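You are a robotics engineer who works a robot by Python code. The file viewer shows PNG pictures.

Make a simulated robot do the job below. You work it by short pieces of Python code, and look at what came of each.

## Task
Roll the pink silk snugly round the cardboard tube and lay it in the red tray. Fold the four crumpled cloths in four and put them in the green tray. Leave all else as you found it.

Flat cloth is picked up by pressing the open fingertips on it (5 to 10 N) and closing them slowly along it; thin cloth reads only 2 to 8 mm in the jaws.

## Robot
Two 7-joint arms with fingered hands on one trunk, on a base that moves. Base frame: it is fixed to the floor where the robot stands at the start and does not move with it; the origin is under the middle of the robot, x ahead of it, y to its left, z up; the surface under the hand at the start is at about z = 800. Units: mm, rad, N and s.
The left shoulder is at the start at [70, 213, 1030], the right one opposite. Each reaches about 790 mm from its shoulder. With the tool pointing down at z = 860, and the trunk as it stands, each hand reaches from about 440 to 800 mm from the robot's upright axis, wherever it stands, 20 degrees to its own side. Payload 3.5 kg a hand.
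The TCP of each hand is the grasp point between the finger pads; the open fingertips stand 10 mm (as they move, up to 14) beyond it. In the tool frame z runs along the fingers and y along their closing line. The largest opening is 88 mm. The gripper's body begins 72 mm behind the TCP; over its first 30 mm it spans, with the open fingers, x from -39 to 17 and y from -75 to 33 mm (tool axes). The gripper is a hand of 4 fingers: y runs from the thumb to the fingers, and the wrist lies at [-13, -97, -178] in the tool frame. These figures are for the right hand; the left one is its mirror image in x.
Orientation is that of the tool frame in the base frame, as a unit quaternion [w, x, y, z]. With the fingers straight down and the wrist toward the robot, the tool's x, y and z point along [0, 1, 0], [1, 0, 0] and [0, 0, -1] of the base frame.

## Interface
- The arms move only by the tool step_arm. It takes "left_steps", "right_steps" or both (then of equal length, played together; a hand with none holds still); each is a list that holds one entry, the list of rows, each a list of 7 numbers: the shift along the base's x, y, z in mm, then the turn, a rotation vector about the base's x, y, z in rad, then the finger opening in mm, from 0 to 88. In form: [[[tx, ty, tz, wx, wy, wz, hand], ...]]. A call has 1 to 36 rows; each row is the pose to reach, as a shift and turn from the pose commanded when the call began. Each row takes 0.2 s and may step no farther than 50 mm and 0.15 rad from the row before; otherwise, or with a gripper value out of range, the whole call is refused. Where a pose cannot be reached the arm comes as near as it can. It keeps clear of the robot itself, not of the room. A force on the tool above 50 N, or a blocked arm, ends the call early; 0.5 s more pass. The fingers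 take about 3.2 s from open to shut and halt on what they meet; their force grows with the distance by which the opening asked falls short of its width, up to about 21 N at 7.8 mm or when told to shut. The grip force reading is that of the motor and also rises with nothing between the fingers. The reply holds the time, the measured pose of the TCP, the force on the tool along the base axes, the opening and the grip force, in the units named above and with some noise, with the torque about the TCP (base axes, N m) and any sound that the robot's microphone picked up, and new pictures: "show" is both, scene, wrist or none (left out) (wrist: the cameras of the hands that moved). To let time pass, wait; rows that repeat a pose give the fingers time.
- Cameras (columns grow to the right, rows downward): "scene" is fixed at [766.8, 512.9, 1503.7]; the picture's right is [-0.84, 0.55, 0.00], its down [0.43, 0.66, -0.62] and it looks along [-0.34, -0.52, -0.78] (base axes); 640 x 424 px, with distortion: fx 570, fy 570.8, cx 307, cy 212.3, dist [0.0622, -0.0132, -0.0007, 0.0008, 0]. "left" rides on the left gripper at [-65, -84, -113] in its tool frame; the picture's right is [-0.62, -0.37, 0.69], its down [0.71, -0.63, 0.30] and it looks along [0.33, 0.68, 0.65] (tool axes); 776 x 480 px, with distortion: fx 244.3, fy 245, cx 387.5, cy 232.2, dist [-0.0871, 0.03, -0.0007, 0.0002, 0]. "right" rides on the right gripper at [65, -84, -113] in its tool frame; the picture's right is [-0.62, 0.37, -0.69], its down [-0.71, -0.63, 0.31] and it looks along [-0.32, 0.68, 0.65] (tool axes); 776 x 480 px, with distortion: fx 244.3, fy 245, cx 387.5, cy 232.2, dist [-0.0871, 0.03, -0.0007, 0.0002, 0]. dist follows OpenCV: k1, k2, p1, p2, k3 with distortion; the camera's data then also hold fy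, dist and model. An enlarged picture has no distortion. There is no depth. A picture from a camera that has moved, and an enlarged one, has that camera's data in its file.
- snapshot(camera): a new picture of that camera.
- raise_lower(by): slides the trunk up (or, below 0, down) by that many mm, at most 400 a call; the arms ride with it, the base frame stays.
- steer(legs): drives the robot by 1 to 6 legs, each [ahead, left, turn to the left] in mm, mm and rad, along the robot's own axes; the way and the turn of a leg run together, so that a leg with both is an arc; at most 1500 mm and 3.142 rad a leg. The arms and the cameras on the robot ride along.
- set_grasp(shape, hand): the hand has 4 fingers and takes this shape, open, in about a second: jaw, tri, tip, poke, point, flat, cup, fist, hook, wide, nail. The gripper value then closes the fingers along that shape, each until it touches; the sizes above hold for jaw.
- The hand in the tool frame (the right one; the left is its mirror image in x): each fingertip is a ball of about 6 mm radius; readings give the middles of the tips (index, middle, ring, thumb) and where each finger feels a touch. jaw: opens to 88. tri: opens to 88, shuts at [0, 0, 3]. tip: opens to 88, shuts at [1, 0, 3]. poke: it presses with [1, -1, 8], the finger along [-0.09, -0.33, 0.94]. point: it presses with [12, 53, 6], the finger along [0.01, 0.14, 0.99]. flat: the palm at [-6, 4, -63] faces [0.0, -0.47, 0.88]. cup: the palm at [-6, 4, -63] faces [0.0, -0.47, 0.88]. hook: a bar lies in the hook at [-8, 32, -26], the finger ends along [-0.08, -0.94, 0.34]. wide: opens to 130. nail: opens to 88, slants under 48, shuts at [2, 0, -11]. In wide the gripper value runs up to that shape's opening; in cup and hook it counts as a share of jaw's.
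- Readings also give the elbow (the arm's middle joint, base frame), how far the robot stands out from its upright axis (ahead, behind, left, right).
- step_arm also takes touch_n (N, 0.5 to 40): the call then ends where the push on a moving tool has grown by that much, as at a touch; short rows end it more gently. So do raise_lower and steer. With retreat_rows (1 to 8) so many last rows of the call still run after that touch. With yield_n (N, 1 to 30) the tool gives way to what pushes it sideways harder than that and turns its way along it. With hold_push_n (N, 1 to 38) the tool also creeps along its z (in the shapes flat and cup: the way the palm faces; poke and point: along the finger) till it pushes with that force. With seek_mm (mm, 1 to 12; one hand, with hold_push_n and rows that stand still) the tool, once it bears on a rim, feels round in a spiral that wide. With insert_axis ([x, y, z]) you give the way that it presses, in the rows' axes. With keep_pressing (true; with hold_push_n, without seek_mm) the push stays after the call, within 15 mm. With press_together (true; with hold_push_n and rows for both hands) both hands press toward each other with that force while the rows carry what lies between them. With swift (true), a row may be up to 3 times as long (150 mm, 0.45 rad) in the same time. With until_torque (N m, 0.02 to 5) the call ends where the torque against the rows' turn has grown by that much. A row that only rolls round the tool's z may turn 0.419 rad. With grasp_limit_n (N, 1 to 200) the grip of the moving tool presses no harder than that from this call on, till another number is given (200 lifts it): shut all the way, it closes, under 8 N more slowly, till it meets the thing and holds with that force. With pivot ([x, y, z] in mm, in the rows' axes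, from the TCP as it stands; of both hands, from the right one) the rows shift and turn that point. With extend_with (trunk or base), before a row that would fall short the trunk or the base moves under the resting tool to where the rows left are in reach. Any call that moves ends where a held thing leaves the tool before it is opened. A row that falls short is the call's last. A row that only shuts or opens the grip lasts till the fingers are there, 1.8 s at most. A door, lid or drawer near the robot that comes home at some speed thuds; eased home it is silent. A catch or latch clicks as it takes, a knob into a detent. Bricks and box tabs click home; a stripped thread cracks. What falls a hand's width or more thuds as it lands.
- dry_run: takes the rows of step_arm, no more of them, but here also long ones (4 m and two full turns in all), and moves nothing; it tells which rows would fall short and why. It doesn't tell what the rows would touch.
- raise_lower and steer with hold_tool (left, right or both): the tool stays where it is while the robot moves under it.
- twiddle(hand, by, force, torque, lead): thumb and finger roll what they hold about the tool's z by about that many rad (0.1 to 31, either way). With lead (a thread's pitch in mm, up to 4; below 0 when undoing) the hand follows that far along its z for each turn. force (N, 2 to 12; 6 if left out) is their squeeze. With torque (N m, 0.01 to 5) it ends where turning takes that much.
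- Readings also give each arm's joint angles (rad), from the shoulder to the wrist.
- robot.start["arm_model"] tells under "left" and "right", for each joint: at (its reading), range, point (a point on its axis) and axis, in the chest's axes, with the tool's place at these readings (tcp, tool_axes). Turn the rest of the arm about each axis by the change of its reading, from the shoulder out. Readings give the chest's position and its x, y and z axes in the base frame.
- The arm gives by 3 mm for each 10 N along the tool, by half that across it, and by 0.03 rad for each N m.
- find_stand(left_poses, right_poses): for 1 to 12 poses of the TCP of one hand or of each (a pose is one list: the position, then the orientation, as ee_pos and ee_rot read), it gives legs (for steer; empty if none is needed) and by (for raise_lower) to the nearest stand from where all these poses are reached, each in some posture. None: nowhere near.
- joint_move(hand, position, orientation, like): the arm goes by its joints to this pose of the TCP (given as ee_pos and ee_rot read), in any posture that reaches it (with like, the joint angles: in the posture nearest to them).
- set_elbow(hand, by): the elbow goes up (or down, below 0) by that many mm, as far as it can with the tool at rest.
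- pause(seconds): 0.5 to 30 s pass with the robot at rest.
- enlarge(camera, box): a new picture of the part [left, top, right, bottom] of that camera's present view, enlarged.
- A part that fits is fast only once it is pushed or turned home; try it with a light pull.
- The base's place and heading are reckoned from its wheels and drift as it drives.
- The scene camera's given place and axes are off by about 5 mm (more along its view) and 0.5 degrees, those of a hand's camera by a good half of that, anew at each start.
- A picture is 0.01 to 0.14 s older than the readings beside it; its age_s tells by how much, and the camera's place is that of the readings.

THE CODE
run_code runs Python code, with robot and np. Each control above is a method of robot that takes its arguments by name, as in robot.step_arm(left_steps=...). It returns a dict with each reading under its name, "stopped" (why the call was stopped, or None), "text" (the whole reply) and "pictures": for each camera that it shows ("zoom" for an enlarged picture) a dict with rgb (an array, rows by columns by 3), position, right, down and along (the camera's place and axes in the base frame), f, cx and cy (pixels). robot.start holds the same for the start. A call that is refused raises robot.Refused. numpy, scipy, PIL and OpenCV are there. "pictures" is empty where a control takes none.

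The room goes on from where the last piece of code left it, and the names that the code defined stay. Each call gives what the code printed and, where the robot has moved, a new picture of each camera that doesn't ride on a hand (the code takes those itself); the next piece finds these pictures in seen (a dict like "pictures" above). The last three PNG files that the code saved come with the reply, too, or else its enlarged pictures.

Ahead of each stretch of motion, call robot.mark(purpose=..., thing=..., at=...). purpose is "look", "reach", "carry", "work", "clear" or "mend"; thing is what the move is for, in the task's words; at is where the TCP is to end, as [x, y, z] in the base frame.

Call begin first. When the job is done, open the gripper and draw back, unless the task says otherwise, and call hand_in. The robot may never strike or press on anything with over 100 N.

Request:
begin()

```text
The code runs in /workdir/runs/start0.
time: 0.0
left_ee_pos: [446.2, 321.5, 999.4]
left_ee_rot: [-0.001, 0.708, 0.706, -0.006]
left_contact_force: [0.0, 0.0, 0.0]
left_torque: [0.0, 0.0, 0.0]
left_gripper_width: 87.7
left_grasp_force: 0.0
left_shape: jaw
left_fingertips: [[-4.5, 49.7, 2.3], [9.2, 49.8, 3.3], [22.8, 50.2, 0.0], [-0.3, -50.1, 0.3]]
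left_joint angles: [2.808, 1.11, 0.897, 2.047, 1.339, -0.171, -0.7]
left_elbow: [137.0, 466.9, 1167.0]
right_ee_pos: [554.6, -79.2, 1054.1]
right_ee_rot: [0.0, 0.706, 0.708, 0.002]
right_contact_force: [0.0, 0.0, 0.0]
right_torque: [0.0, 0.0, 0.0]
right_gripper_width: 87.7
right_grasp_force: 0.1
right_shape: jaw
right_fingertips: [[4.8, 48.4, 1.8], [-9.7, 49.5, 2.6], [-22.0, 50.2, 0.1], [0.3, -49.8, 0.4]]
right_joint angles: [2.608, 0.192, 0.897, 1.506, 0.991, -0.414, -0.262]
right_elbow: [235.0, -247.1, 1272.9]
trunk travel left (down, up): [-593.0, 247.0]
robot x, y, heading: [0.7, -1.7, 0.003]
stands out: [620.0, 260.0, 540.0, 320.0]
chest position: [2.6, 1.2, 1029.5]
chest axes: [[1.0, 0.0, -0.0026], [0.0, 1.0, -0.0012], [0.0026, 0.0012, 1.0]]
at 0 s; pictures: scene
```

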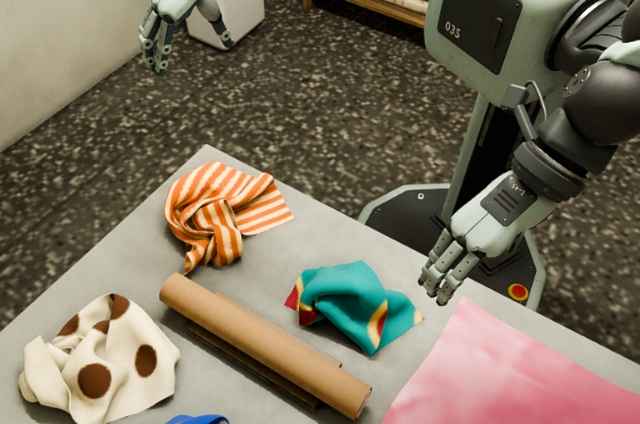

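```python
from PIL import Image
import cv2, json
print(robot.start.keys())
print(robot.start['text'])
def save(p,name):
    Image.fromarray(np.asarray(p['rgb']).astype(np.uint8)).save(name)
P={}
for c in ['left','right','scene']:
    r=robot.snapshot(camera=c)
    p=r['pictures'][c]; P[c]=p
    print({k:v for k,v in p.items() if k!='rgb'})
    im=Image.fromarray(p['rgb']); im=im.resize((im.width*2,im.height*2),Image.LANCZOS); im.save(c+'.png')
print(robot.start['arm_model'])
```

```text
dict_keys(['stopped', 'text', 'time', 'left_ee_pos', 'left_ee_rot', 'left_contact_force', 'left_torque', 'left_gripper_width', 'left_grasp_force', 'left_shape', 'left_fingertips', 'left_joint angles', 'left_elbow', 'right_ee_pos', 'right_ee_rot', 'right_contact_force', 'right_torque', 'right_gripper_width', 'right_grasp_force', 'right_shape', 'right_fingertips', 'right_joint angles', 'right_elbow', 'trunk travel left (down, up)', 'robot x, y, heading', 'stands out', 'chest position', 'chest axes', 'pictures', 'arm_model'])
time: 0.0
left_ee_pos: [446.2, 321.5, 999.4]
left_ee_rot: [-0.001, 0.708, 0.706, -0.006]
left_contact_force: [0.0, 0.0, 0.0]
left_torque: [0.0, 0.0, 0.0]
left_gripper_width: 87.7
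left_grasp_force: 0.0
left_shape: jaw
left_fingertips: [[-4.5, 49.7, 2.3], [9.2, 49.8, 3.3], [22.8, 50.2, 0.0], [-0.3, -50.1, 0.3]]
left_joint angles: [2.808, 1.11, 0.897, 2.047, 1.339, -0.171, -0.7]
left_elbow: [137.0, 466.9, 1167.0]
right_ee_pos: [554.6, -79.2, 1054.1]
right_ee_rot: [0.0, 0.706, 0.708, 0.002]
right_contact_force: [0.0, 0.0, 0.0]
right_torque: [0.0, 0.0, 0.0]
right_gripper_width: 87.7
right_grasp_force: 0.1
right_shape: jaw
right_fingertips: [[4.8, 48.4, 1.8], [-9.7, 49.5, 2.6], [-22.0, 50.2, 0.1], [0.3, -49.8, 0.4]]
right_joint angles: [2.608, 0.192, 0.897, 1.506, 0.991, -0.414, -0.262]
right_elbow: [235.0, -247.1, 1272.9]
trunk travel left (down, up): [-593.0, 247.0]
robot x, y, heading: [0.7, -1.7, 0.003]
stands out: [620.0, 260.0, 540.0, 320.0]
chest position: [2.6, 1.2, 1029.5]
chest axes: [[1.0, 0.0, -0.0026], [0.0, 1.0, -0.0012], [0.0026, 0.0012, 1.0]]
{'position': array([ 364. ,  257.4, 1114.4]), 'right': array([-0.3749, -0.6237, -0.6859]), 'down': array([-0.6309,  0.7138, -0.3043]), 'along': array([ 0.6793,  0.3187, -0.661 ]), 'f': 244.3, 'cx': 387.5, 'cy': 232.2, 'fy': 245.0, 'dist': array([-0.0871,  0.03  , -0.0007,  0.0002,  0.    ]), 'model': 'radial', 'age_s': 0.023}
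{'position': array([ 470.4,  -14.2, 1167.2]), 'right': array([ 0.3663, -0.622 ,  0.6921]), 'down': array([-0.6271, -0.7144, -0.3101]), 'along': array([ 0.6874, -0.3205, -0.6518]), 'f': 244.3, 'cx': 387.5, 'cy': 232.2, 'fy': 245.0, 'dist': array([-0.0871,  0.03  , -0.0007,  0.0002,  0.    ]), 'model': 'radial', 'age_s': 0.034}
{'position': array([ 766.8,  512.9, 1503.7]), 'right': array([-0.8362,  0.5485,  0.    ]), 'down': array([ 0.4297,  0.6551, -0.6215]), 'along': array([-0.3409, -0.5197, -0.7834]), 'f': 570.0, 'cx': 307.0, 'cy': 212.3, 'fy': 570.8, 'dist': array([ 0.0622, -0.0132, -0.0007,  0.0008,  0.    ]), 'model': 'radial', 'age_s': 0.025}
{'left': {'at': [2.80789, 1.11038, 0.89762, 2.04657, 1.33954, -0.17034, -0.6997], 'range': [[-1.15192, 2.96706], [-0.40143, 2.56563], [-2.56563, 2.56563], [0.03491, 2.51327], [-1.46608, 1.46608], [-2.00713, 2.00713], [-3.00197, 3.00197]], 'point': [[67.3, 144.2, 0.5], [67.3, 211.7, 0.6], [80.1, 290.9, 37.9], [133.5, 465.8, 138.2], [294.4, 324.8, 202.8], [344.6, 332.4, 151.4], [377.6, 332.2, 107.3]], 'axis': [[0.0, -1.0, -0.0012], [-0.9457, -0.0004, 0.325], [-0.1444, -0.8954, -0.4212], [0.5579, 0.2779, -0.782], [0.5027, 0.6366, 0.5849], [0.5149, -0.7639, 0.3889], [-0.5991, 0.0038, 0.8007]], 'slides': [False, False, False, False, False, False, False], 'tcp': [440.9, 319.0, -26.8], 'tool_axes': [[0.001, 1.0, -0.0041], [1.0, -0.001, -0.0034], [-0.0034, -0.0041, -1.0]]}, 'right': {'at': [2.60682, 0.19251, 0.89727, 1.5057, 0.99047, -0.41382, -0.26267], 'range': [[-1.15192, 2.96706], [-0.40143, 2.56563], [-2.56563, 2.56563], [0.03491, 2.51327], [-1.46608, 1.46608], [-2.00713, 2.00713], [-3.00197, 3.00197]], 'point': [[67.3, -146.6, 0.2], [67.3, -214.1, 0.1], [111.4, -231.2, 74.9], [232.0, -248.7, 244.2], [388.0, -88.8, 239.9], [450.7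, -95.9, 204.4], [484.2, -95.5, 160.8]], 'axis': [[0.0, -1.0, -0.0012], [0.8617, 0.0006, -0.5074], [0.4981, -0.1924, 0.8455], [-0.6129, 0.6116, 0.5002], [-0.4571, 0.2419, -0.8559], [-0.203, -0.9653, -0.1645], [0.609, 0.0071, -0.7931]], 'slides': [False, False, False, False, False, False, False], 'tcp': [549.1, -81.8, 27.5], 'tool_axes': [[-0.003, 1.0, 0.0066], [1.0, 0.003, 0.0091], [0.0091, 0.0066, -0.9999]]}}
at 0 s; pictures: left.png, right.png, scene.png
```

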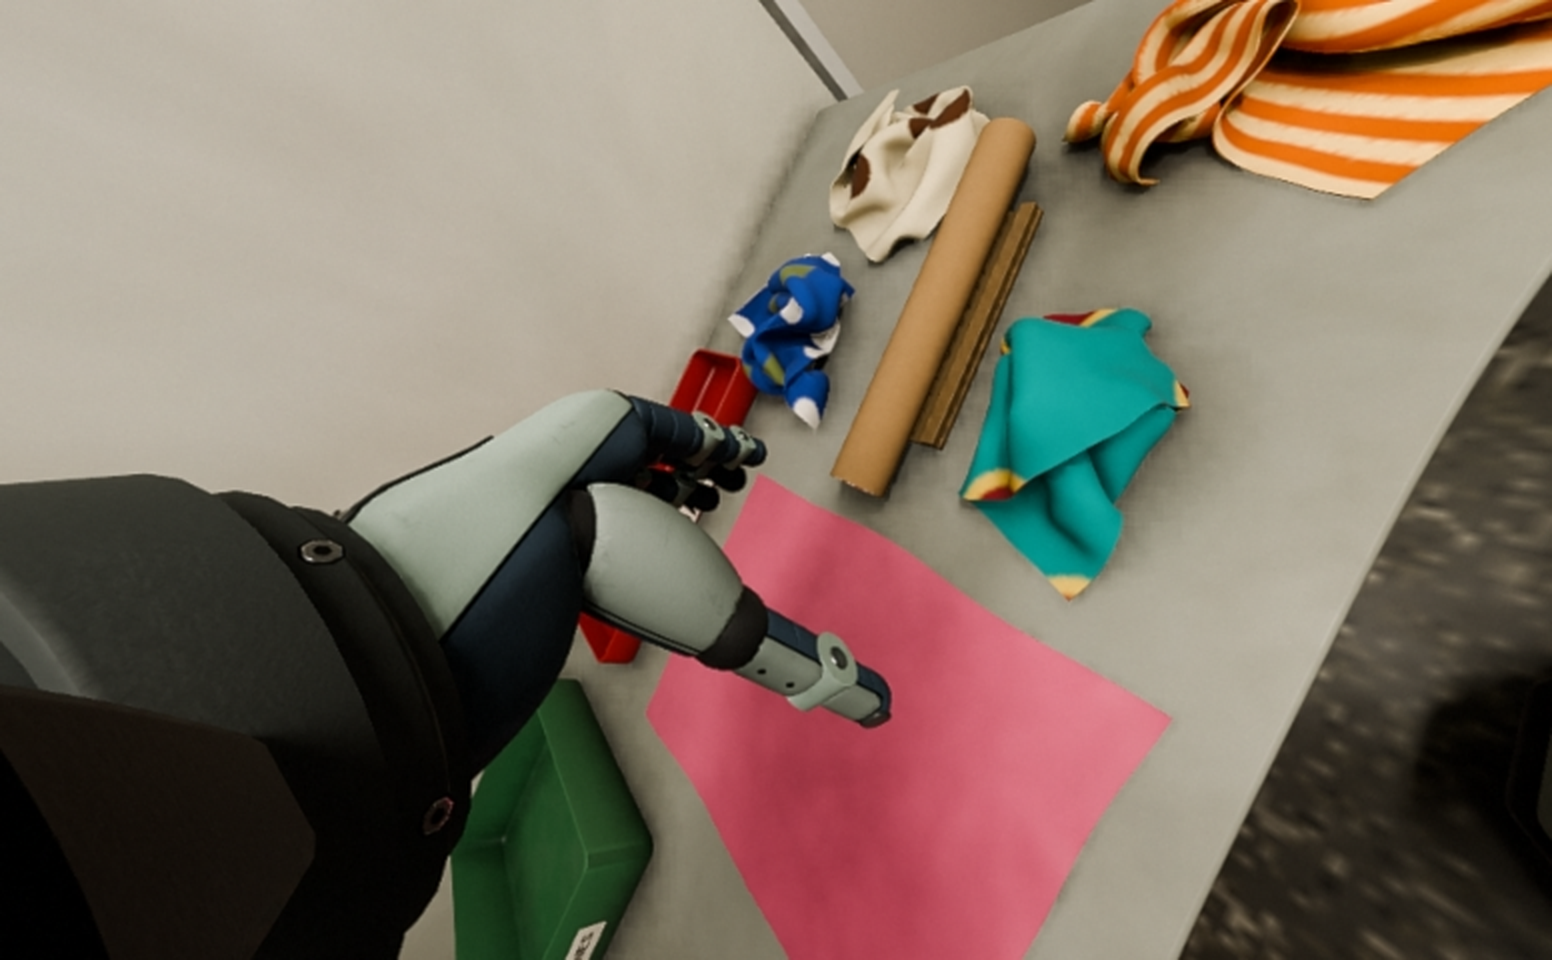

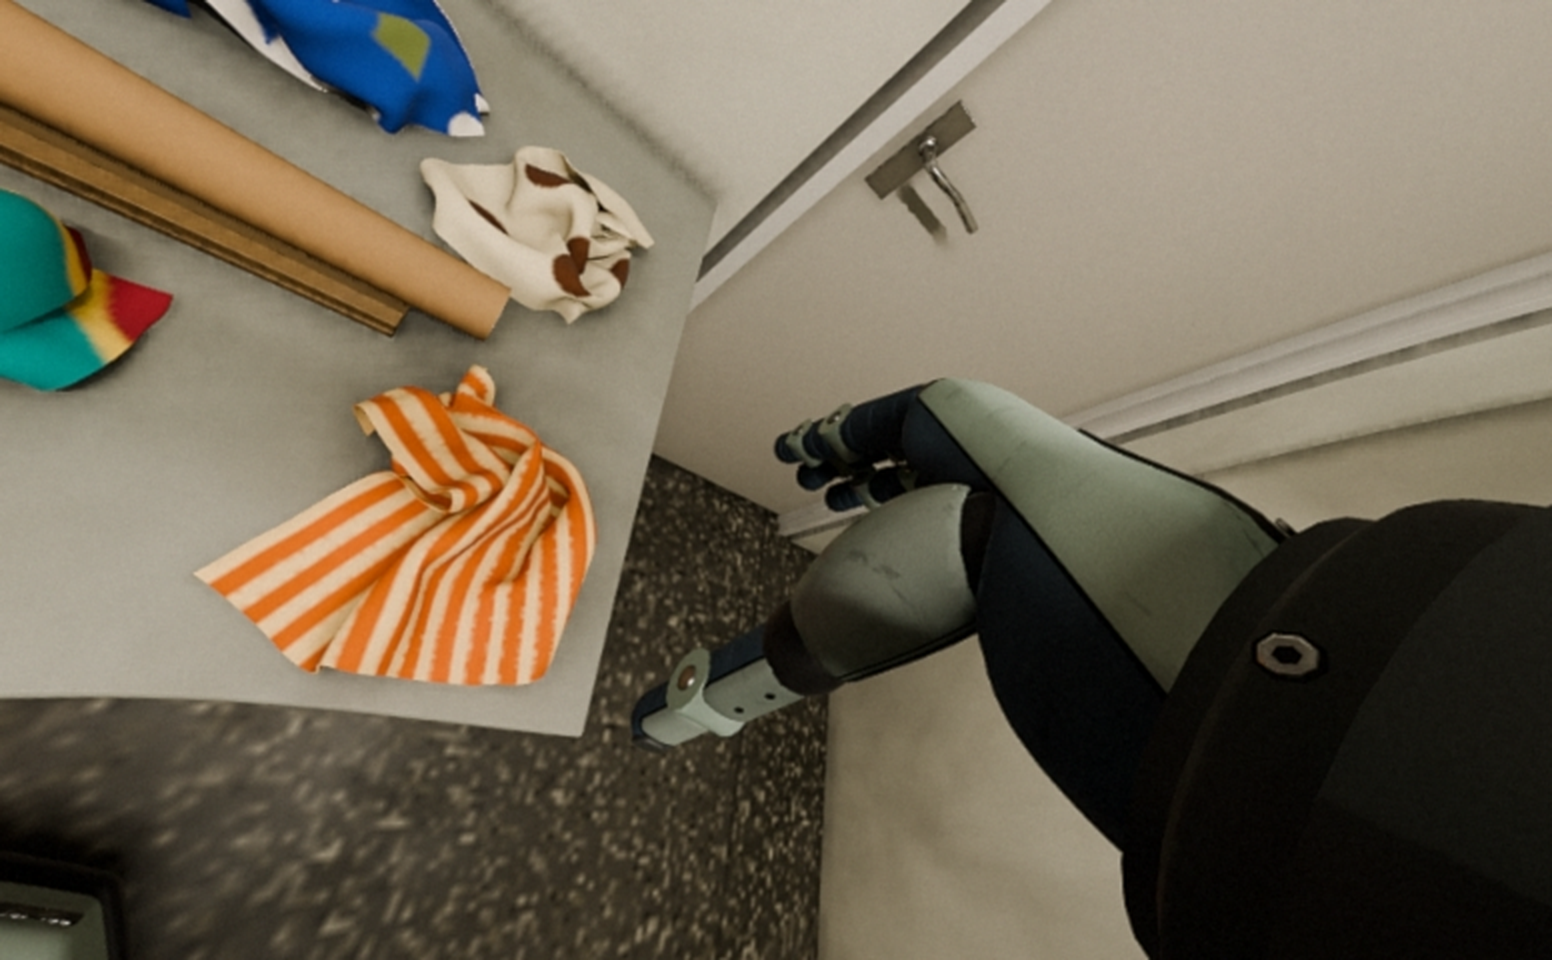

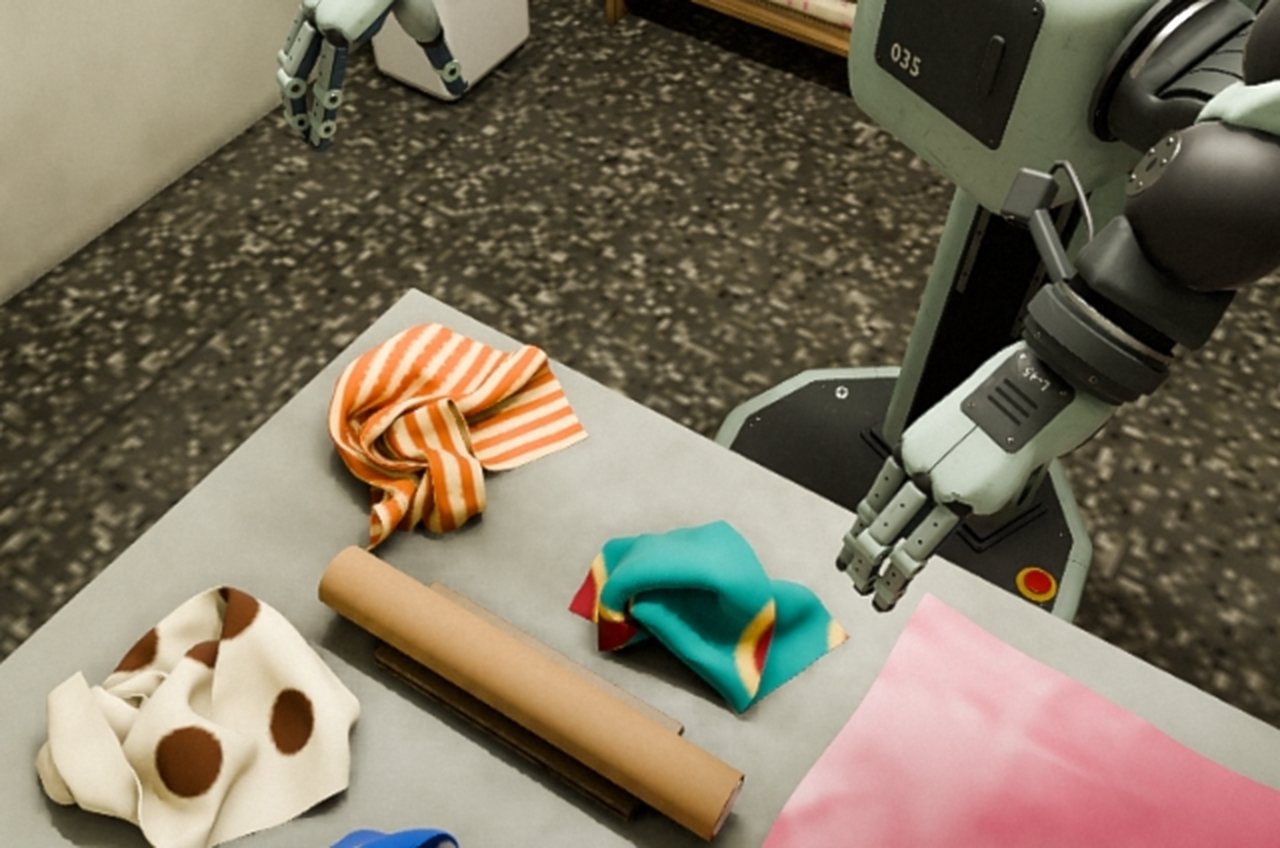

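```python
from PIL import ImageDraw
from scipy.spatial.transform import Rotation as Rot
def camK(p):
    K=np.array([[p['f'],0,p['cx']],[0,p.get('fy',p['f']),p['cy']],[0,0,1.]])
    d=np.array(p['dist'],float) if p.get('dist') is not None else np.zeros(5)
    R=np.array([p['right'],p['down'],p['along']],float)
    return K,d,R,np.array(p['position'],float)
def proj(p,X):
    K,d,R,c=camK(p); X=np.asarray(X,float); sh=X.shape[:-1]
    Y=(X.reshape(-1,3)-c)@R.T
    z=Y[:,2]; zz=np.where(z>1e-3,z,1e-3)
    x=Y[:,0]/zz;y=Y[:,1]/zz;r2=x*x+y*y
    k=1+d[0]*r2+d[1]*r2*r2+d[4]*r2**3
    xd=x*k+2*d[2]*x*y+d[3]*(r2+2*x*x); yd=y*k+d[2]*(r2+2*y*y)+2*d[3]*x*y
    u=K[0,0]*xd+K[0,2]; v=K[1,1]*yd+K[1,2]
    bad=(z<=1e-3)|(r2>(1.0 if p['f']>400 and d[0]>0 else 9))
    u[bad]=-1e4;v[bad]=-1e4
    return np.stack([u,v],-1).reshape(sh+(2,))
def ray(p,u,v):
    K,d,R,c=camK(p)
    q=cv2.undistortPointsIter(np.array([[[u,v]]],float),K,d,None,None,(cv2.TERM_CRITERIA_COUNT|cv2.TERM_CRITERIA_EPS,100,1e-9))[0,0]
    w=R.T@np.array([q[0],q[1],1.]); return c,w/np.linalg.norm(w)
def onz(p,u,v,z=800):
    c,w=ray(p,u,v); return c+w*(z-c[2])/w[2]
def tri(*obs):
    A=np.zeros((3,3));b=np.zeros(3);rs=[]
    for p,u,v in obs:
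        c,w=ray(p,u,v);M=np.eye(3)-np.outer(w,w);A+=M;b+=M@c;rs.append((c,M))
    X=np.linalg.solve(A,b); return X.round(1),[round(float(np.linalg.norm(M@(X-c))),1) for c,M in rs]
def ortho(p,xr=(250,1000),yr=(-200,1000),z=800,s=1.2,grid=50,name=None):
    # picture: up = +x, left = +y
    H=int((xr[1]-xr[0])*s);W=int((yr[1]-yr[0])*s)
    xs=xr[1]-(np.arange(H)+.5)/s; ys=yr[1]-(np.arange(W)+.5)/s
    X,Y=np.meshgrid(xs,ys,indexing='ij')
    uv=proj(p,np.stack([X,Y,np.full_like(X,z)],-1)).astype(np.float32)
    im=cv2.remap(np.asarray(p['rgb']),uv[...,0],uv[...,1],cv2.INTER_CUBIC)
    im=Image.fromarray(im)
    if grid:
        dr=ImageDraw.Draw(im,'RGBA')
        for x in range(int(np.ceil(xr[0]/grid))*grid,int(xr[1])+1,grid):
            r=(xr[1]-x)*s; dr.line([(0,r),(W,r)],fill=(0,0,255,70)); dr.text((2,r+1),str(x),fill=(255,255,0,255),stroke_width=1,stroke_fill=(0,0,0))
        for y in range(int(np.ceil(yr[0]/grid))*grid,int(yr[1])+1,grid):
            c=(yr[1]-y)*s; dr.line([(c,0),(c,H)],fill=(0,0,255,70)); dr.text((c+2,2),str(y),fill=(255,255,0,255),stroke_width=1,stroke_fill=(0,0,0))
    if name: im.save(name)
    return im
P0=dict(P)
for c in P: ortho(P[c],name='o_'+c+'.png')
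# triangulate a few corners
print('silk near-right',tri((P['left'],1172/2,717/2),(P['scene'],928/2,592/2)))
print('orange corner',tri((P['left'],1373/2,199/2),(P['scene'],589/2,435/2),(P['right'],194/2,573/2)))
print('table corner',tri((P['scene'],413/2,288/2),(P['right'],583/2,737/2)))
print('teal corner',tri((P['left'],1070/2,601/2),(P['scene'],850/2,637/2)))
```

```text
silk near-right (array([365.5, 294.9, 811. ]), [1.0, 1.0])
orange corner (array([487.3,  53.5, 808.3]), [4.0, 3.3, 0.9])
table corner (array([ 526.6, -168.6,  808. ]), [0.4, 0.4])
teal corner (array([431.9, 292.4, 809.5]), [0.0, 0.0])
at 0 s; pictures: o_left.png, o_right.png, o_scene.png
```

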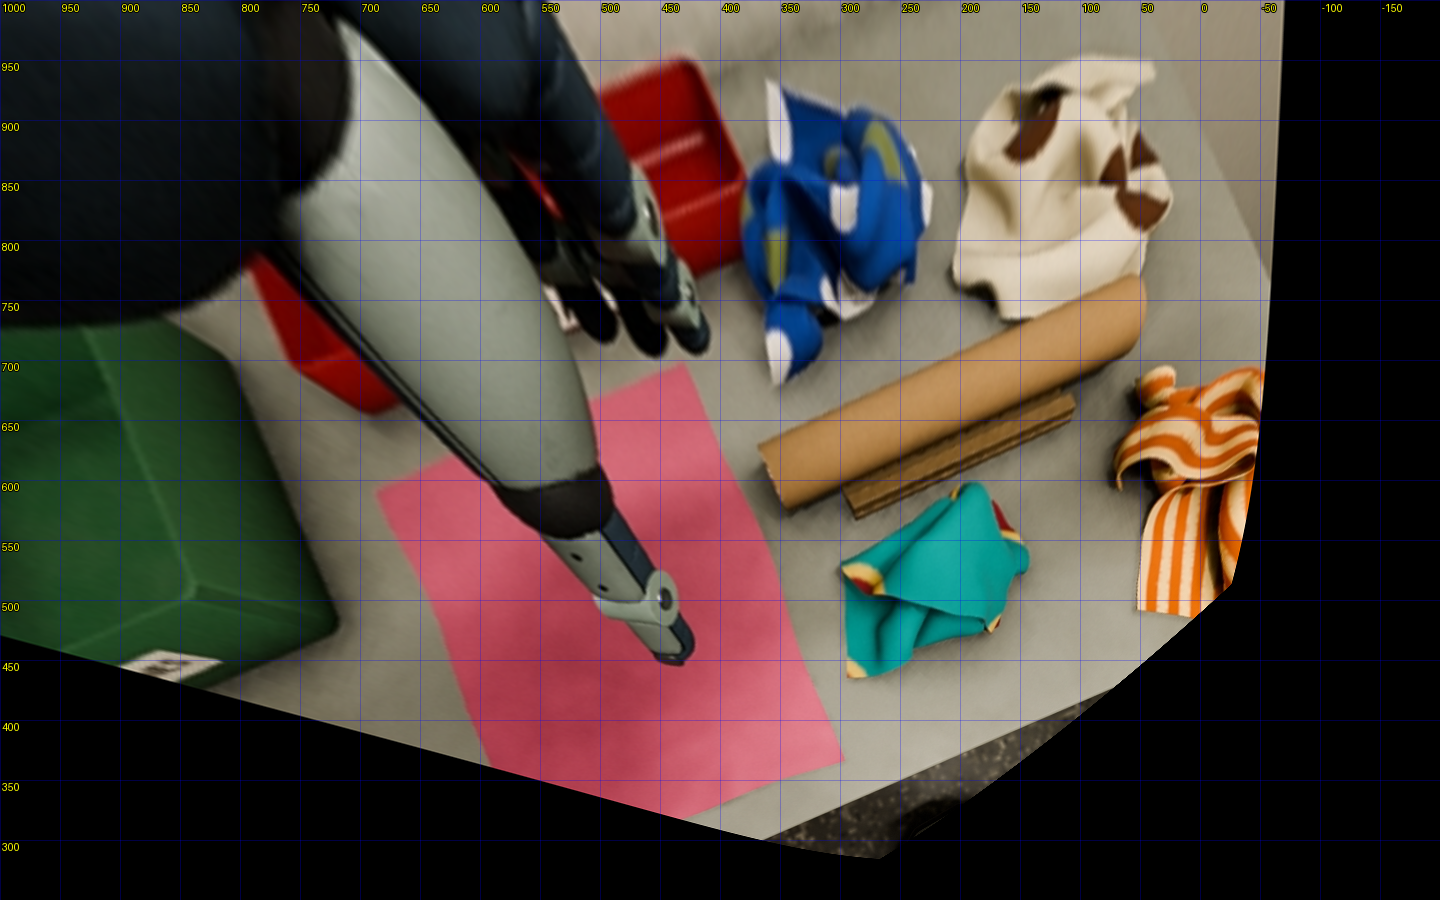

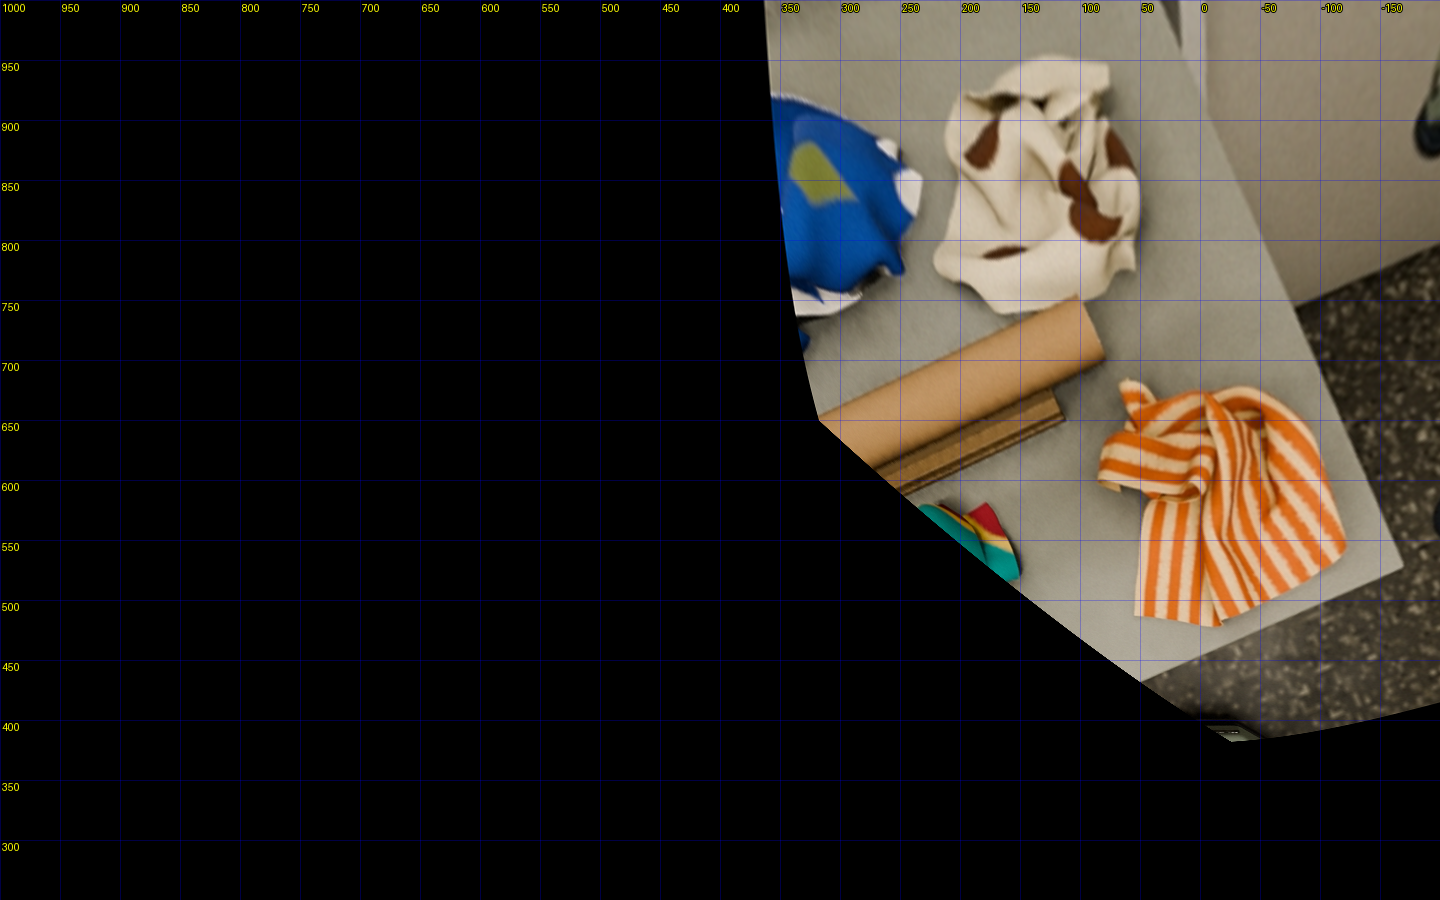

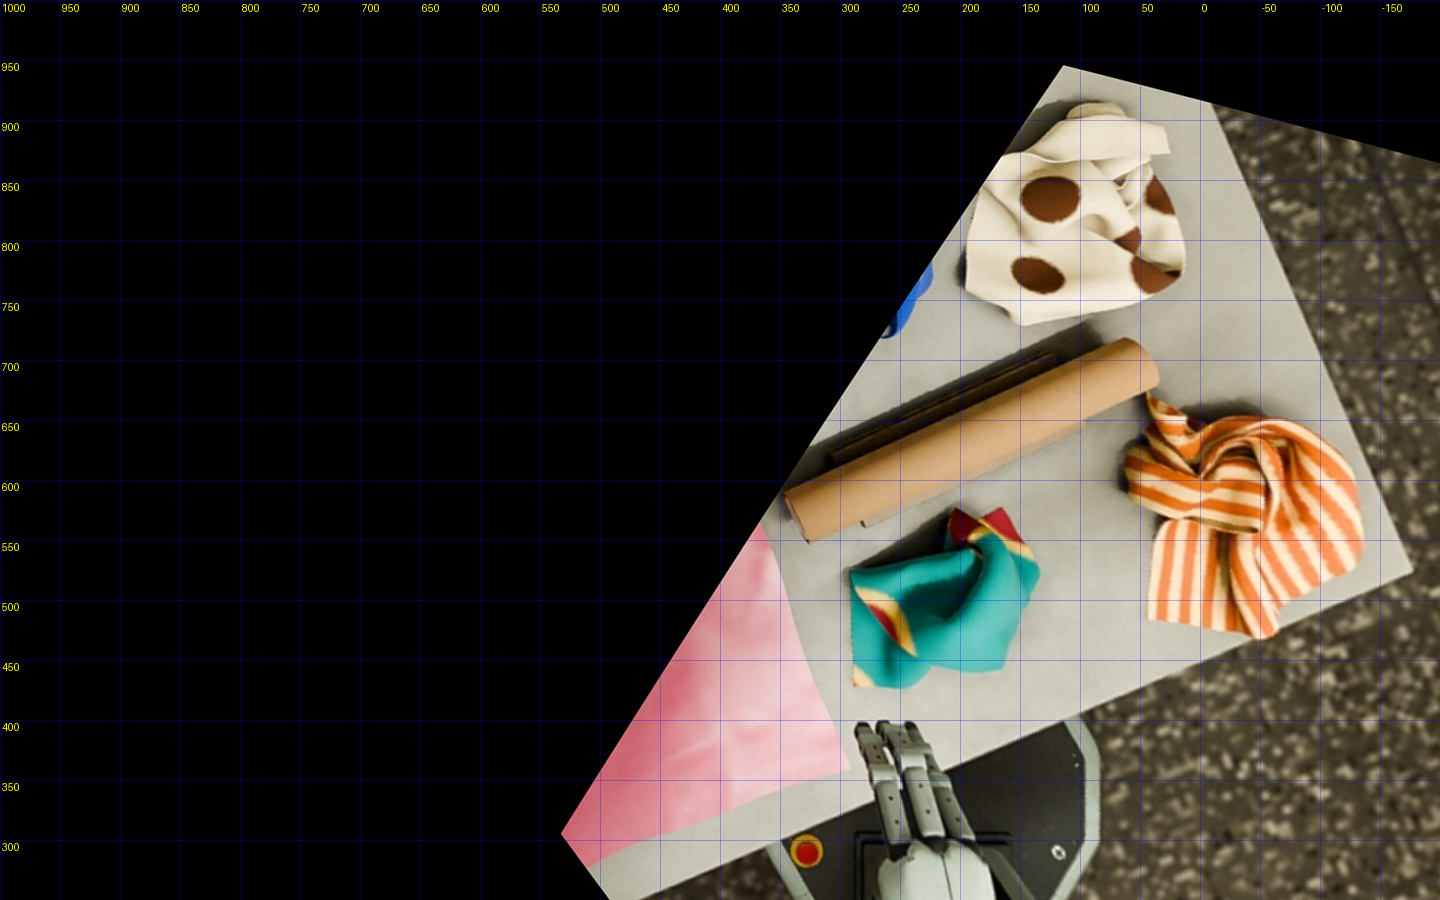

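```python
e=[onz(P0['scene'],u/2,v/2,807) for u,v in [(413,288),(728,448),(1070,622),(1278,728)]]
e=np.array(e);print(e)
dd=e[-1]-e[0];print(np.degrees(np.arctan2(-dd[0],dd[1])))
e2=[onz(P0['right'],u/2,v/2,807) for u,v in [(583,737),(300,708),(5,697),(650,455),(716,200)]];print(np.array(e2))
TH=np.radians(23.0)
RT=Rot.from_rotvec([0,0,TH]).as_matrix()
def T2B(X): return np.asarray(X,float)@RT.T
def B2T(X): return np.asarray(X,float)@RT
def camT(p):
    q=dict(p)
    for k in ['position','right','down','along']: q[k]=B2T(p[k])
    return q
print(B2T(e));print(B2T(np.array(e2)))
ims=[ortho(camT(P0[c]),xr=(380,1050),yr=(-400,800),z=807,s=1.3,name='o_'+c+'.png') for c in P0]
```

```text
[[ 526.04415008 -169.14257427  807.        ]
 [ 403.06818551  117.8125123   807.        ]
 [ 298.57753281  363.49799695  807.        ]
 [ 247.03631212  485.51240837  807.        ]]
23.083249925418517
[[ 527.11837772 -169.33361256  807.        ]
 [ 464.07193418  -26.9608521   807.        ]
 [ 432.70225373   47.65223539  807.        ]
 [ 734.98406347  -78.33102164  807.        ]
 [1099.47154832   82.10839578  807.        ]]
[[ 418.13692435 -361.23838494  807.        ]
 [ 417.05923691  -49.04429761  807.        ]
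 [ 416.87205064  217.93813408  807.        ]
 [ 417.1029355   350.3917513   807.        ]]
[[ 419.05111151 -361.83397079  807.        ]
 [ 416.64602359 -206.14494575  807.        ]
 [ 416.92373637 -125.20612595  807.        ]
 [ 645.95002916 -359.28523814  807.        ]
 [1044.1512026  -354.01658199  807.        ]]
at 0 s; pictures: o_left.png, o_right.png, o_scene.png
```

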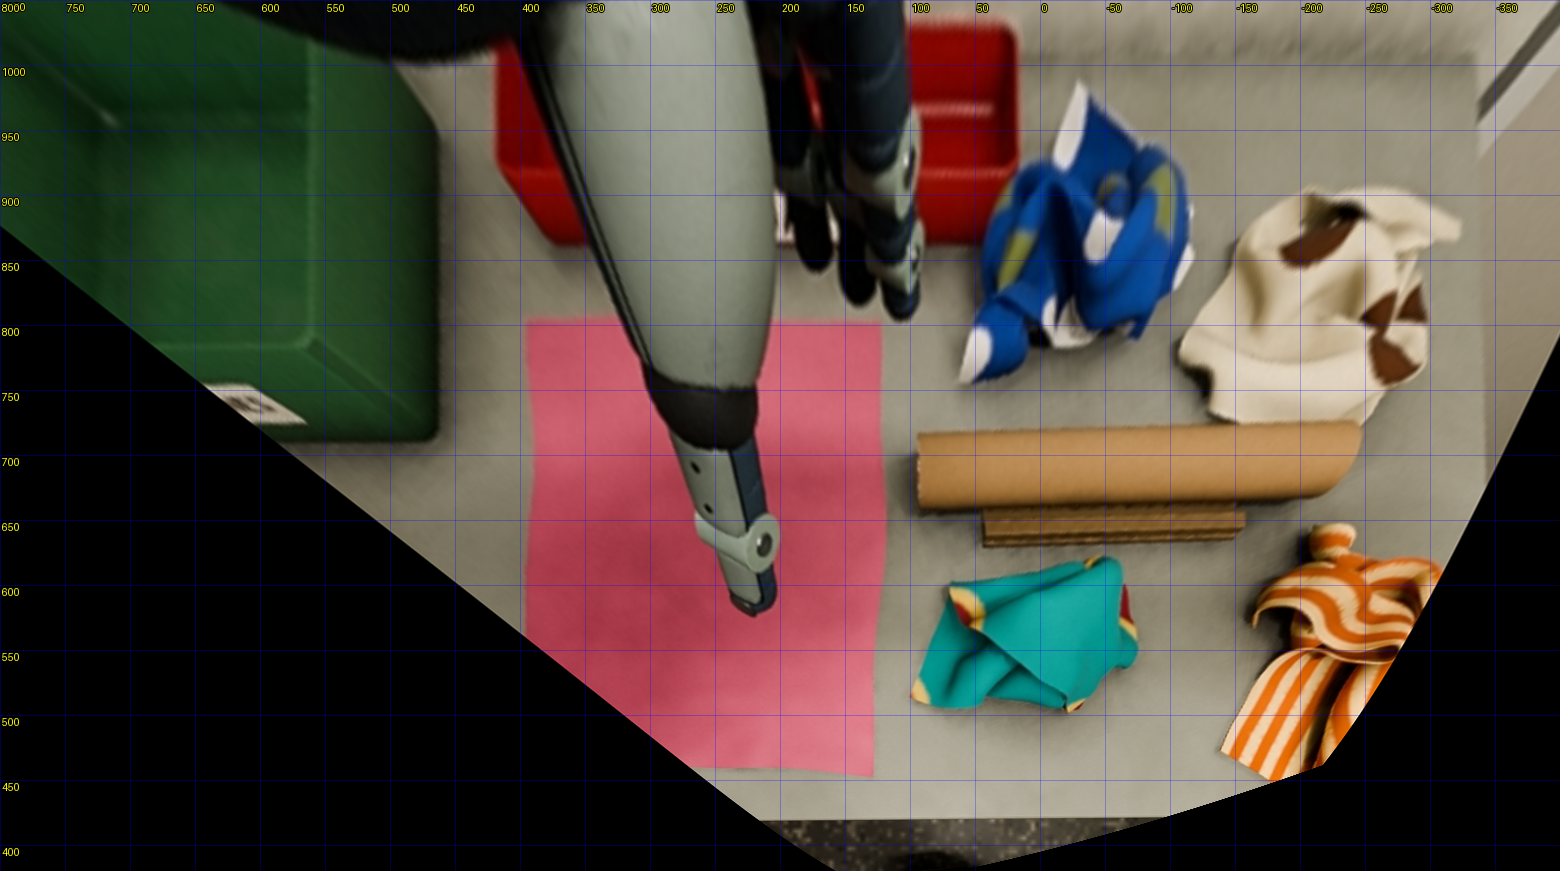

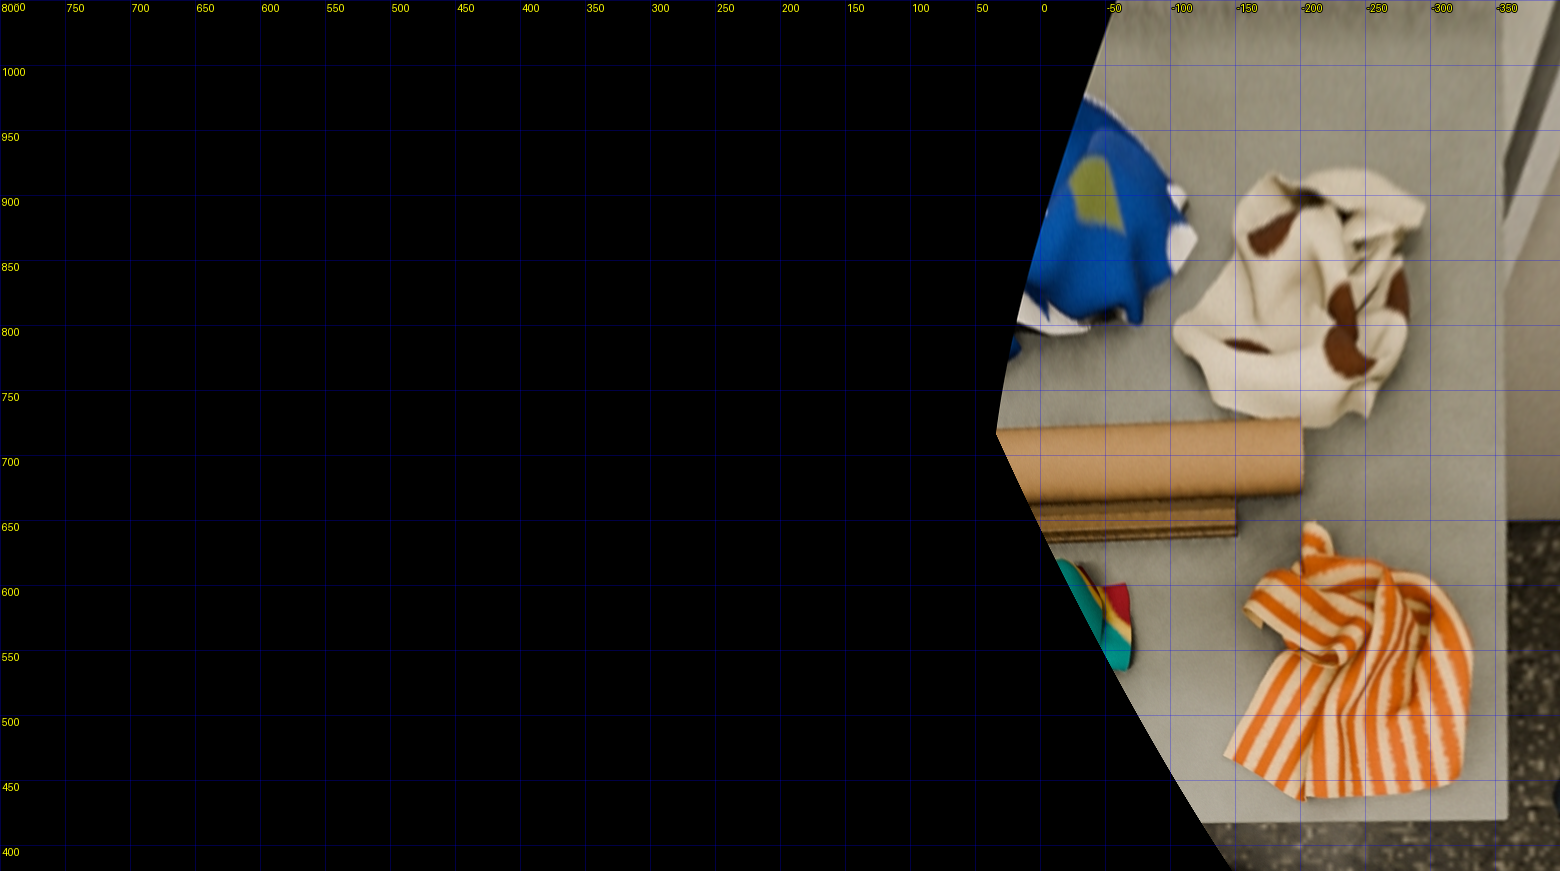

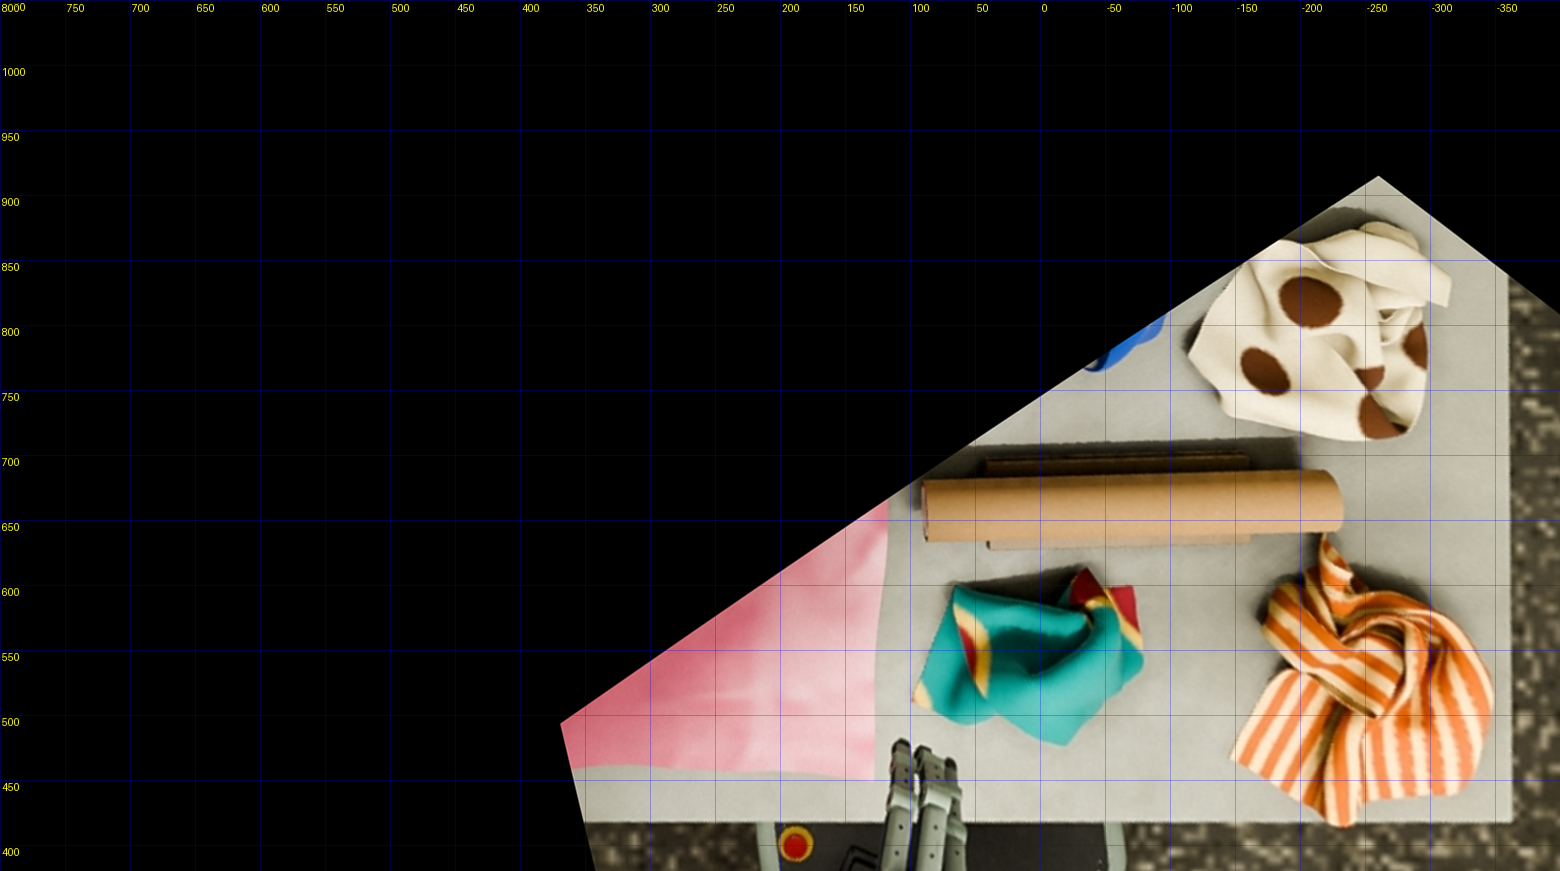

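```python
def zoom(cam,box,name=None):
    r=robot.enlarge(camera=cam,box=[int(b) for b in box]); p=r['pictures']['zoom']
    if name: save(p,name)
    return p
z1=zoom('scene',[140,220,440,424],'z1.png'); print(z1['rgb'].shape,{k:v for k,v in z1.items() if k!='rgb'})
z2=zoom('left',[320,30,620,310],'z2.png'); print(z2['rgb'].shape)
z3=zoom('left',[210,280,400,480],'z3.png')
```

```text
(422, 640, 3) {'position': array([ 766.8,  512.9, 1503.7]), 'right': array([-0.8362,  0.5485,  0.    ]), 'down': array([ 0.4297,  0.6551, -0.6215]), 'along': array([-0.3409, -0.5197, -0.7834]), 'f': 1191.3, 'cx': 355.2, 'cy': -16.2, 'age_s': 0.025}
(481, 776, 3)
at 0 s; pictures: z1.png, z2.png, z3.png
```

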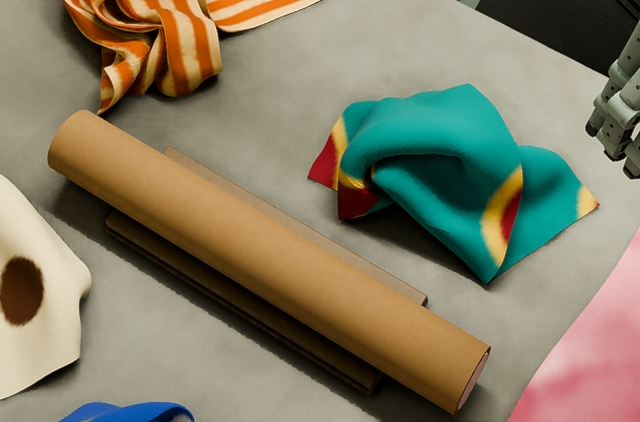

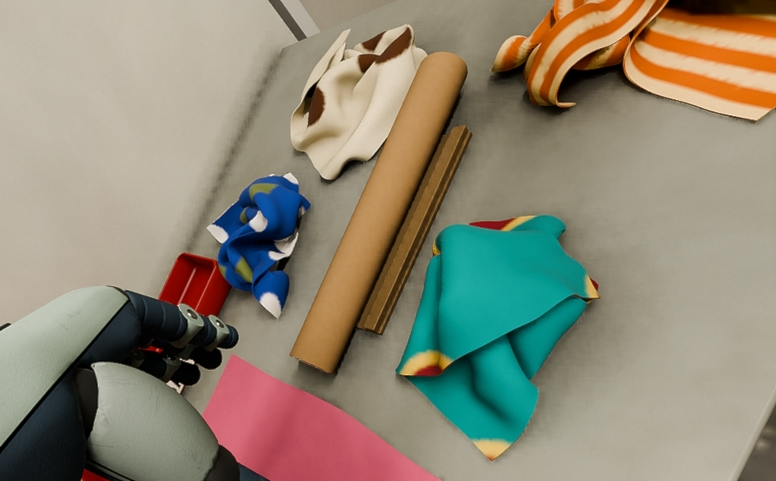

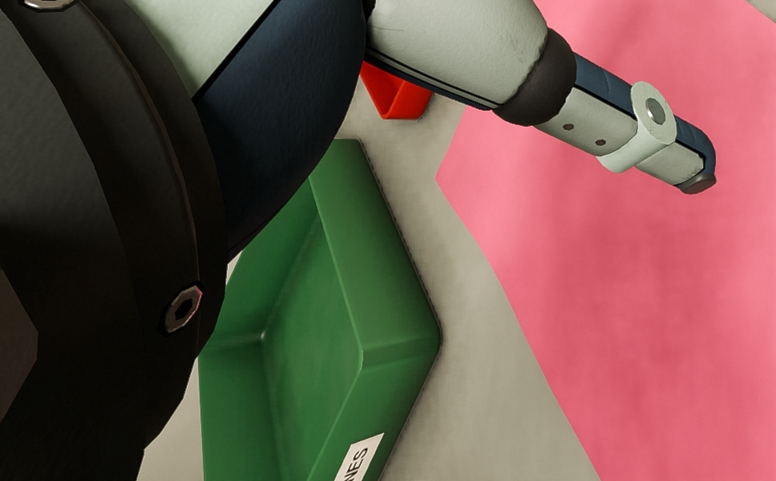

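```python
from scipy.optimize import least_squares
z1T,z2T,z3T=camT(z1),camT(z2),camT(z3); R0=camT(P0['right']); L0=camT(P0['left']); S0=camT(P0['scene'])
obs=[(z1T,100,117),(z1T,480,341),(z1T,60,173),(z1T,445,409),(z2T,293,351),(z2T,420,68),(z2T,337,370),(z2T,463,82),
     (R0,500/2,284/2),(R0,60/2,14/2),(R0,480/2,336/2),(R0,10/2,106/2)]
def res(q):
    a=np.array([q[0],0,q[1]]);d=np.array([q[2],1,0]);d/=np.linalg.norm(d);out=[]
    for p,u,v in obs:
        c,w=ray(p,u,v);n=np.cross(w,d);n/=np.linalg.norm(n);out.append(abs((a-c)@n)-q[3])
    return out
s=least_squares(res,[668,835,0,21]);print(s.x,np.round(s.fun,1))
zc=s.x[1]
print(onz(z1T,473,381,zc),onz(z2T,313,364,zc),onz(R0,498/2,314/2,zc))
for nm,p,u,v in [('green nr',z3T,441,340),('green far r',z3T,358,141),('red nl',z3T,422,118),('silk fl',z3T,436,178),('silk fr',z2T,234,355),('silk nr',L0,586,358.5)]:
    print(nm,onz(p,u,v,807).round())
for h in (840,850,860,870,880): print(h,onz(z3T,362,352,h).round(),onz(z3T,384,119,h).round(),onz(z2T,183,254,h).round(),onz(z3T,303,165,h).round())
r=robot.find_stand(left_poses=[list(T2B([560,350,830]))+list(np.roll((Rot.from_rotvec([0,0,TH])*Rot.from_quat([.7071,.7071,0,0])).as_quat(),1))]);print(r['text'])
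```

```text
[ 6.68691735e+02  8.33897155e+02 -3.34137916e-02  2.13742973e+01] [ 1.3 -1.  -0.8  0.6 -4.  -4.5  3.8  1.5  1.2  7.4 -4.  -1.4]
[666.51504476  92.81457928 833.89715547] [660.76208743  92.58990787 833.89715547] [ 678.9675005  -201.52531982  833.89715547]
green nr [712. 466. 807.]
green far r [947. 463. 807.]
red nl [858. 374. 807.]
silk fl [800. 394. 807.]
silk fr [796. 123. 807.]
silk nr [452. 128. 807.]
840 [752. 510. 840.] [867. 382. 840.] [955.  28. 840.] [976. 514. 840.]
850 [740. 495. 850.] [851. 372. 850.] [936.  31. 850.] [956. 499. 850.]
860 [729. 480. 860.] [835. 361. 860.] [917.  33. 860.] [936. 483. 860.]
870 [717. 464. 870.] [820. 351. 870.] [898.  36. 870.] [917. 468. 870.]
880 [706. 449. 880.] [804. 340. 880.] [879.  38. 880.] [897. 453. 880.]
legs: []
by: 0.0
at 0 s; pictures: scene
```

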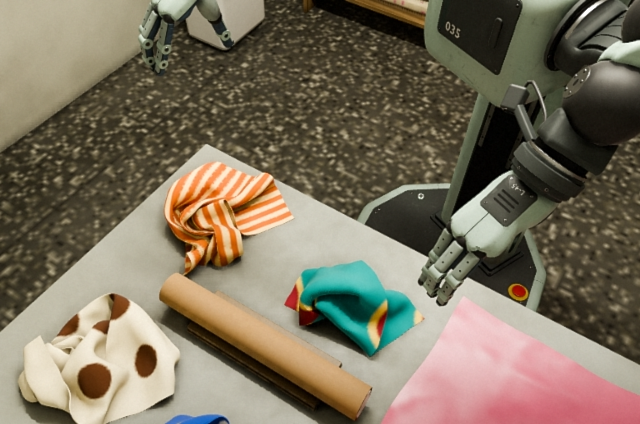

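```python
AM=robot.start['arm_model']
def fk(side,q,full=False):
    m=AM[side];R=np.eye(3);t=np.zeros(3);pts=[];axs=[]
    for i in range(7):
        a=np.array(m['axis'][i]);a=a/np.linalg.norm(a);p=np.array(m['point'][i])
        pts.append(R@p+t);axs.append(R@a)
        Ri=Rot.from_rotvec(a*(q[i]-m['at'][i])).as_matrix()
        t=R@(p-Ri@p)+t;R=R@Ri
    tcp=R@np.array(m['tcp'])+t; A=R@np.array(m['tool_axes']).T
    return (tcp,A,np.array(pts),np.array(axs)) if full else (tcp,A)
def ik(side,pos,A,q0=None,margin=0.05):
    m=AM[side];rg=np.array(m['range']);lo=rg[:,0]+margin;hi=rg[:,1]-margin
    q=np.clip(np.array(m['at'] if q0 is None else q0,float),lo+1e-4,hi-1e-4);qs=q.copy()
    def f(q):
        t,B=fk(side,q);return np.r_[(t-pos)/200,Rot.from_matrix(B@A.T).as_rotvec(),0.003*(q-qs)]
    def J(q):
        t,B,p,a=fk(side,q,True);return np.vstack([np.cross(a,t-p).T/200,a.T,0.003*np.eye(7)])
    s=least_squares(f,q,jac=J,bounds=(lo,hi),max_nfev=60)
    return s.x,np.linalg.norm(s.fun[:3])*200,np.linalg.norm(s.fun[3:6])
DOWN=np.array([[0,1,0],[1,0,0],[0,0,-1.]]).T
def ori(yaw=0,pitch=0,roll=0):
    # degrees, table axes. pitch>0: fingers point forward (wrist lower/behind); roll>0: fingers point to the left
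    return Rot.from_euler('z',yaw,degrees=True).as_matrix()@Rot.from_euler('y',-pitch,degrees=True).as_matrix()@Rot.from_euler('x',roll,degrees=True).as_matrix()@DOWN
t,A,p,a=fk('right',AM['right']['at'],True);print(np.linalg.norm(np.diff(p,axis=0),axis=1))
for zc in (1030,1130,1200):
  for pitch in (-30,0,28):
    print('chest',zc,'pitch',pitch)
    for y in (-400,-250,-120,0,100):
        row=''
        for x in range(300,951,50):
            q,e,er=ik('right',np.array([x,y,825-zc]),ori(0,pitch))
            row+='#' if e<2 and er<.02 else '.'
        print('   ',y,row)
```

```text
[ 67.50007407  88.5000565  208.59793863 223.43343528  72.40131214
  54.98517982]
chest 1030 pitch -30
    -400 .######.......
    -250 .#######......
    -120 ########......
    0 #######.......
    100 ####..........
chest 1030 pitch 0
    -400 .########.....
    -250 ...#######....
    -120 ..########....
    0 #########.....
    100 .#######......
chest 1030 pitch 28
    -400 .#########....
    -250 ....#######...
    -120 ...########...
    0 ....######....
    100 .....####.....
chest 1130 pitch -30
    -400 #######.......
    -250 #######.......
    -120 #######.......
    0 #######.......
    100 ####..........
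chest 1130 pitch 0
    -400 #########.....
    -250 ..#######.....
    -120 ..#######.....
    0 .#######......
    100 ..######......
chest 1130 pitch 28
    -400 ##########....
    -250 ..########....
    -120 ....######....
    0 ....######....
    100 .....####.....
chest 1200 pitch -30
    -400 ######........
    -250 #######.......
    -120 #######.......
    0 ######........
    100 ####..........
chest 1200 pitch 0
    -400 ########......
    -250 .########.....
    -120 #########.....
    0 .#######......
    100 ..#####.......
chest 1200 pitch 28
    -400 #########.....
    -250 .#########....
    -120 .#########....
    0 ....#####.....
    100 ..######......
at 0 s; pictures: none, as the robot has not moved
```

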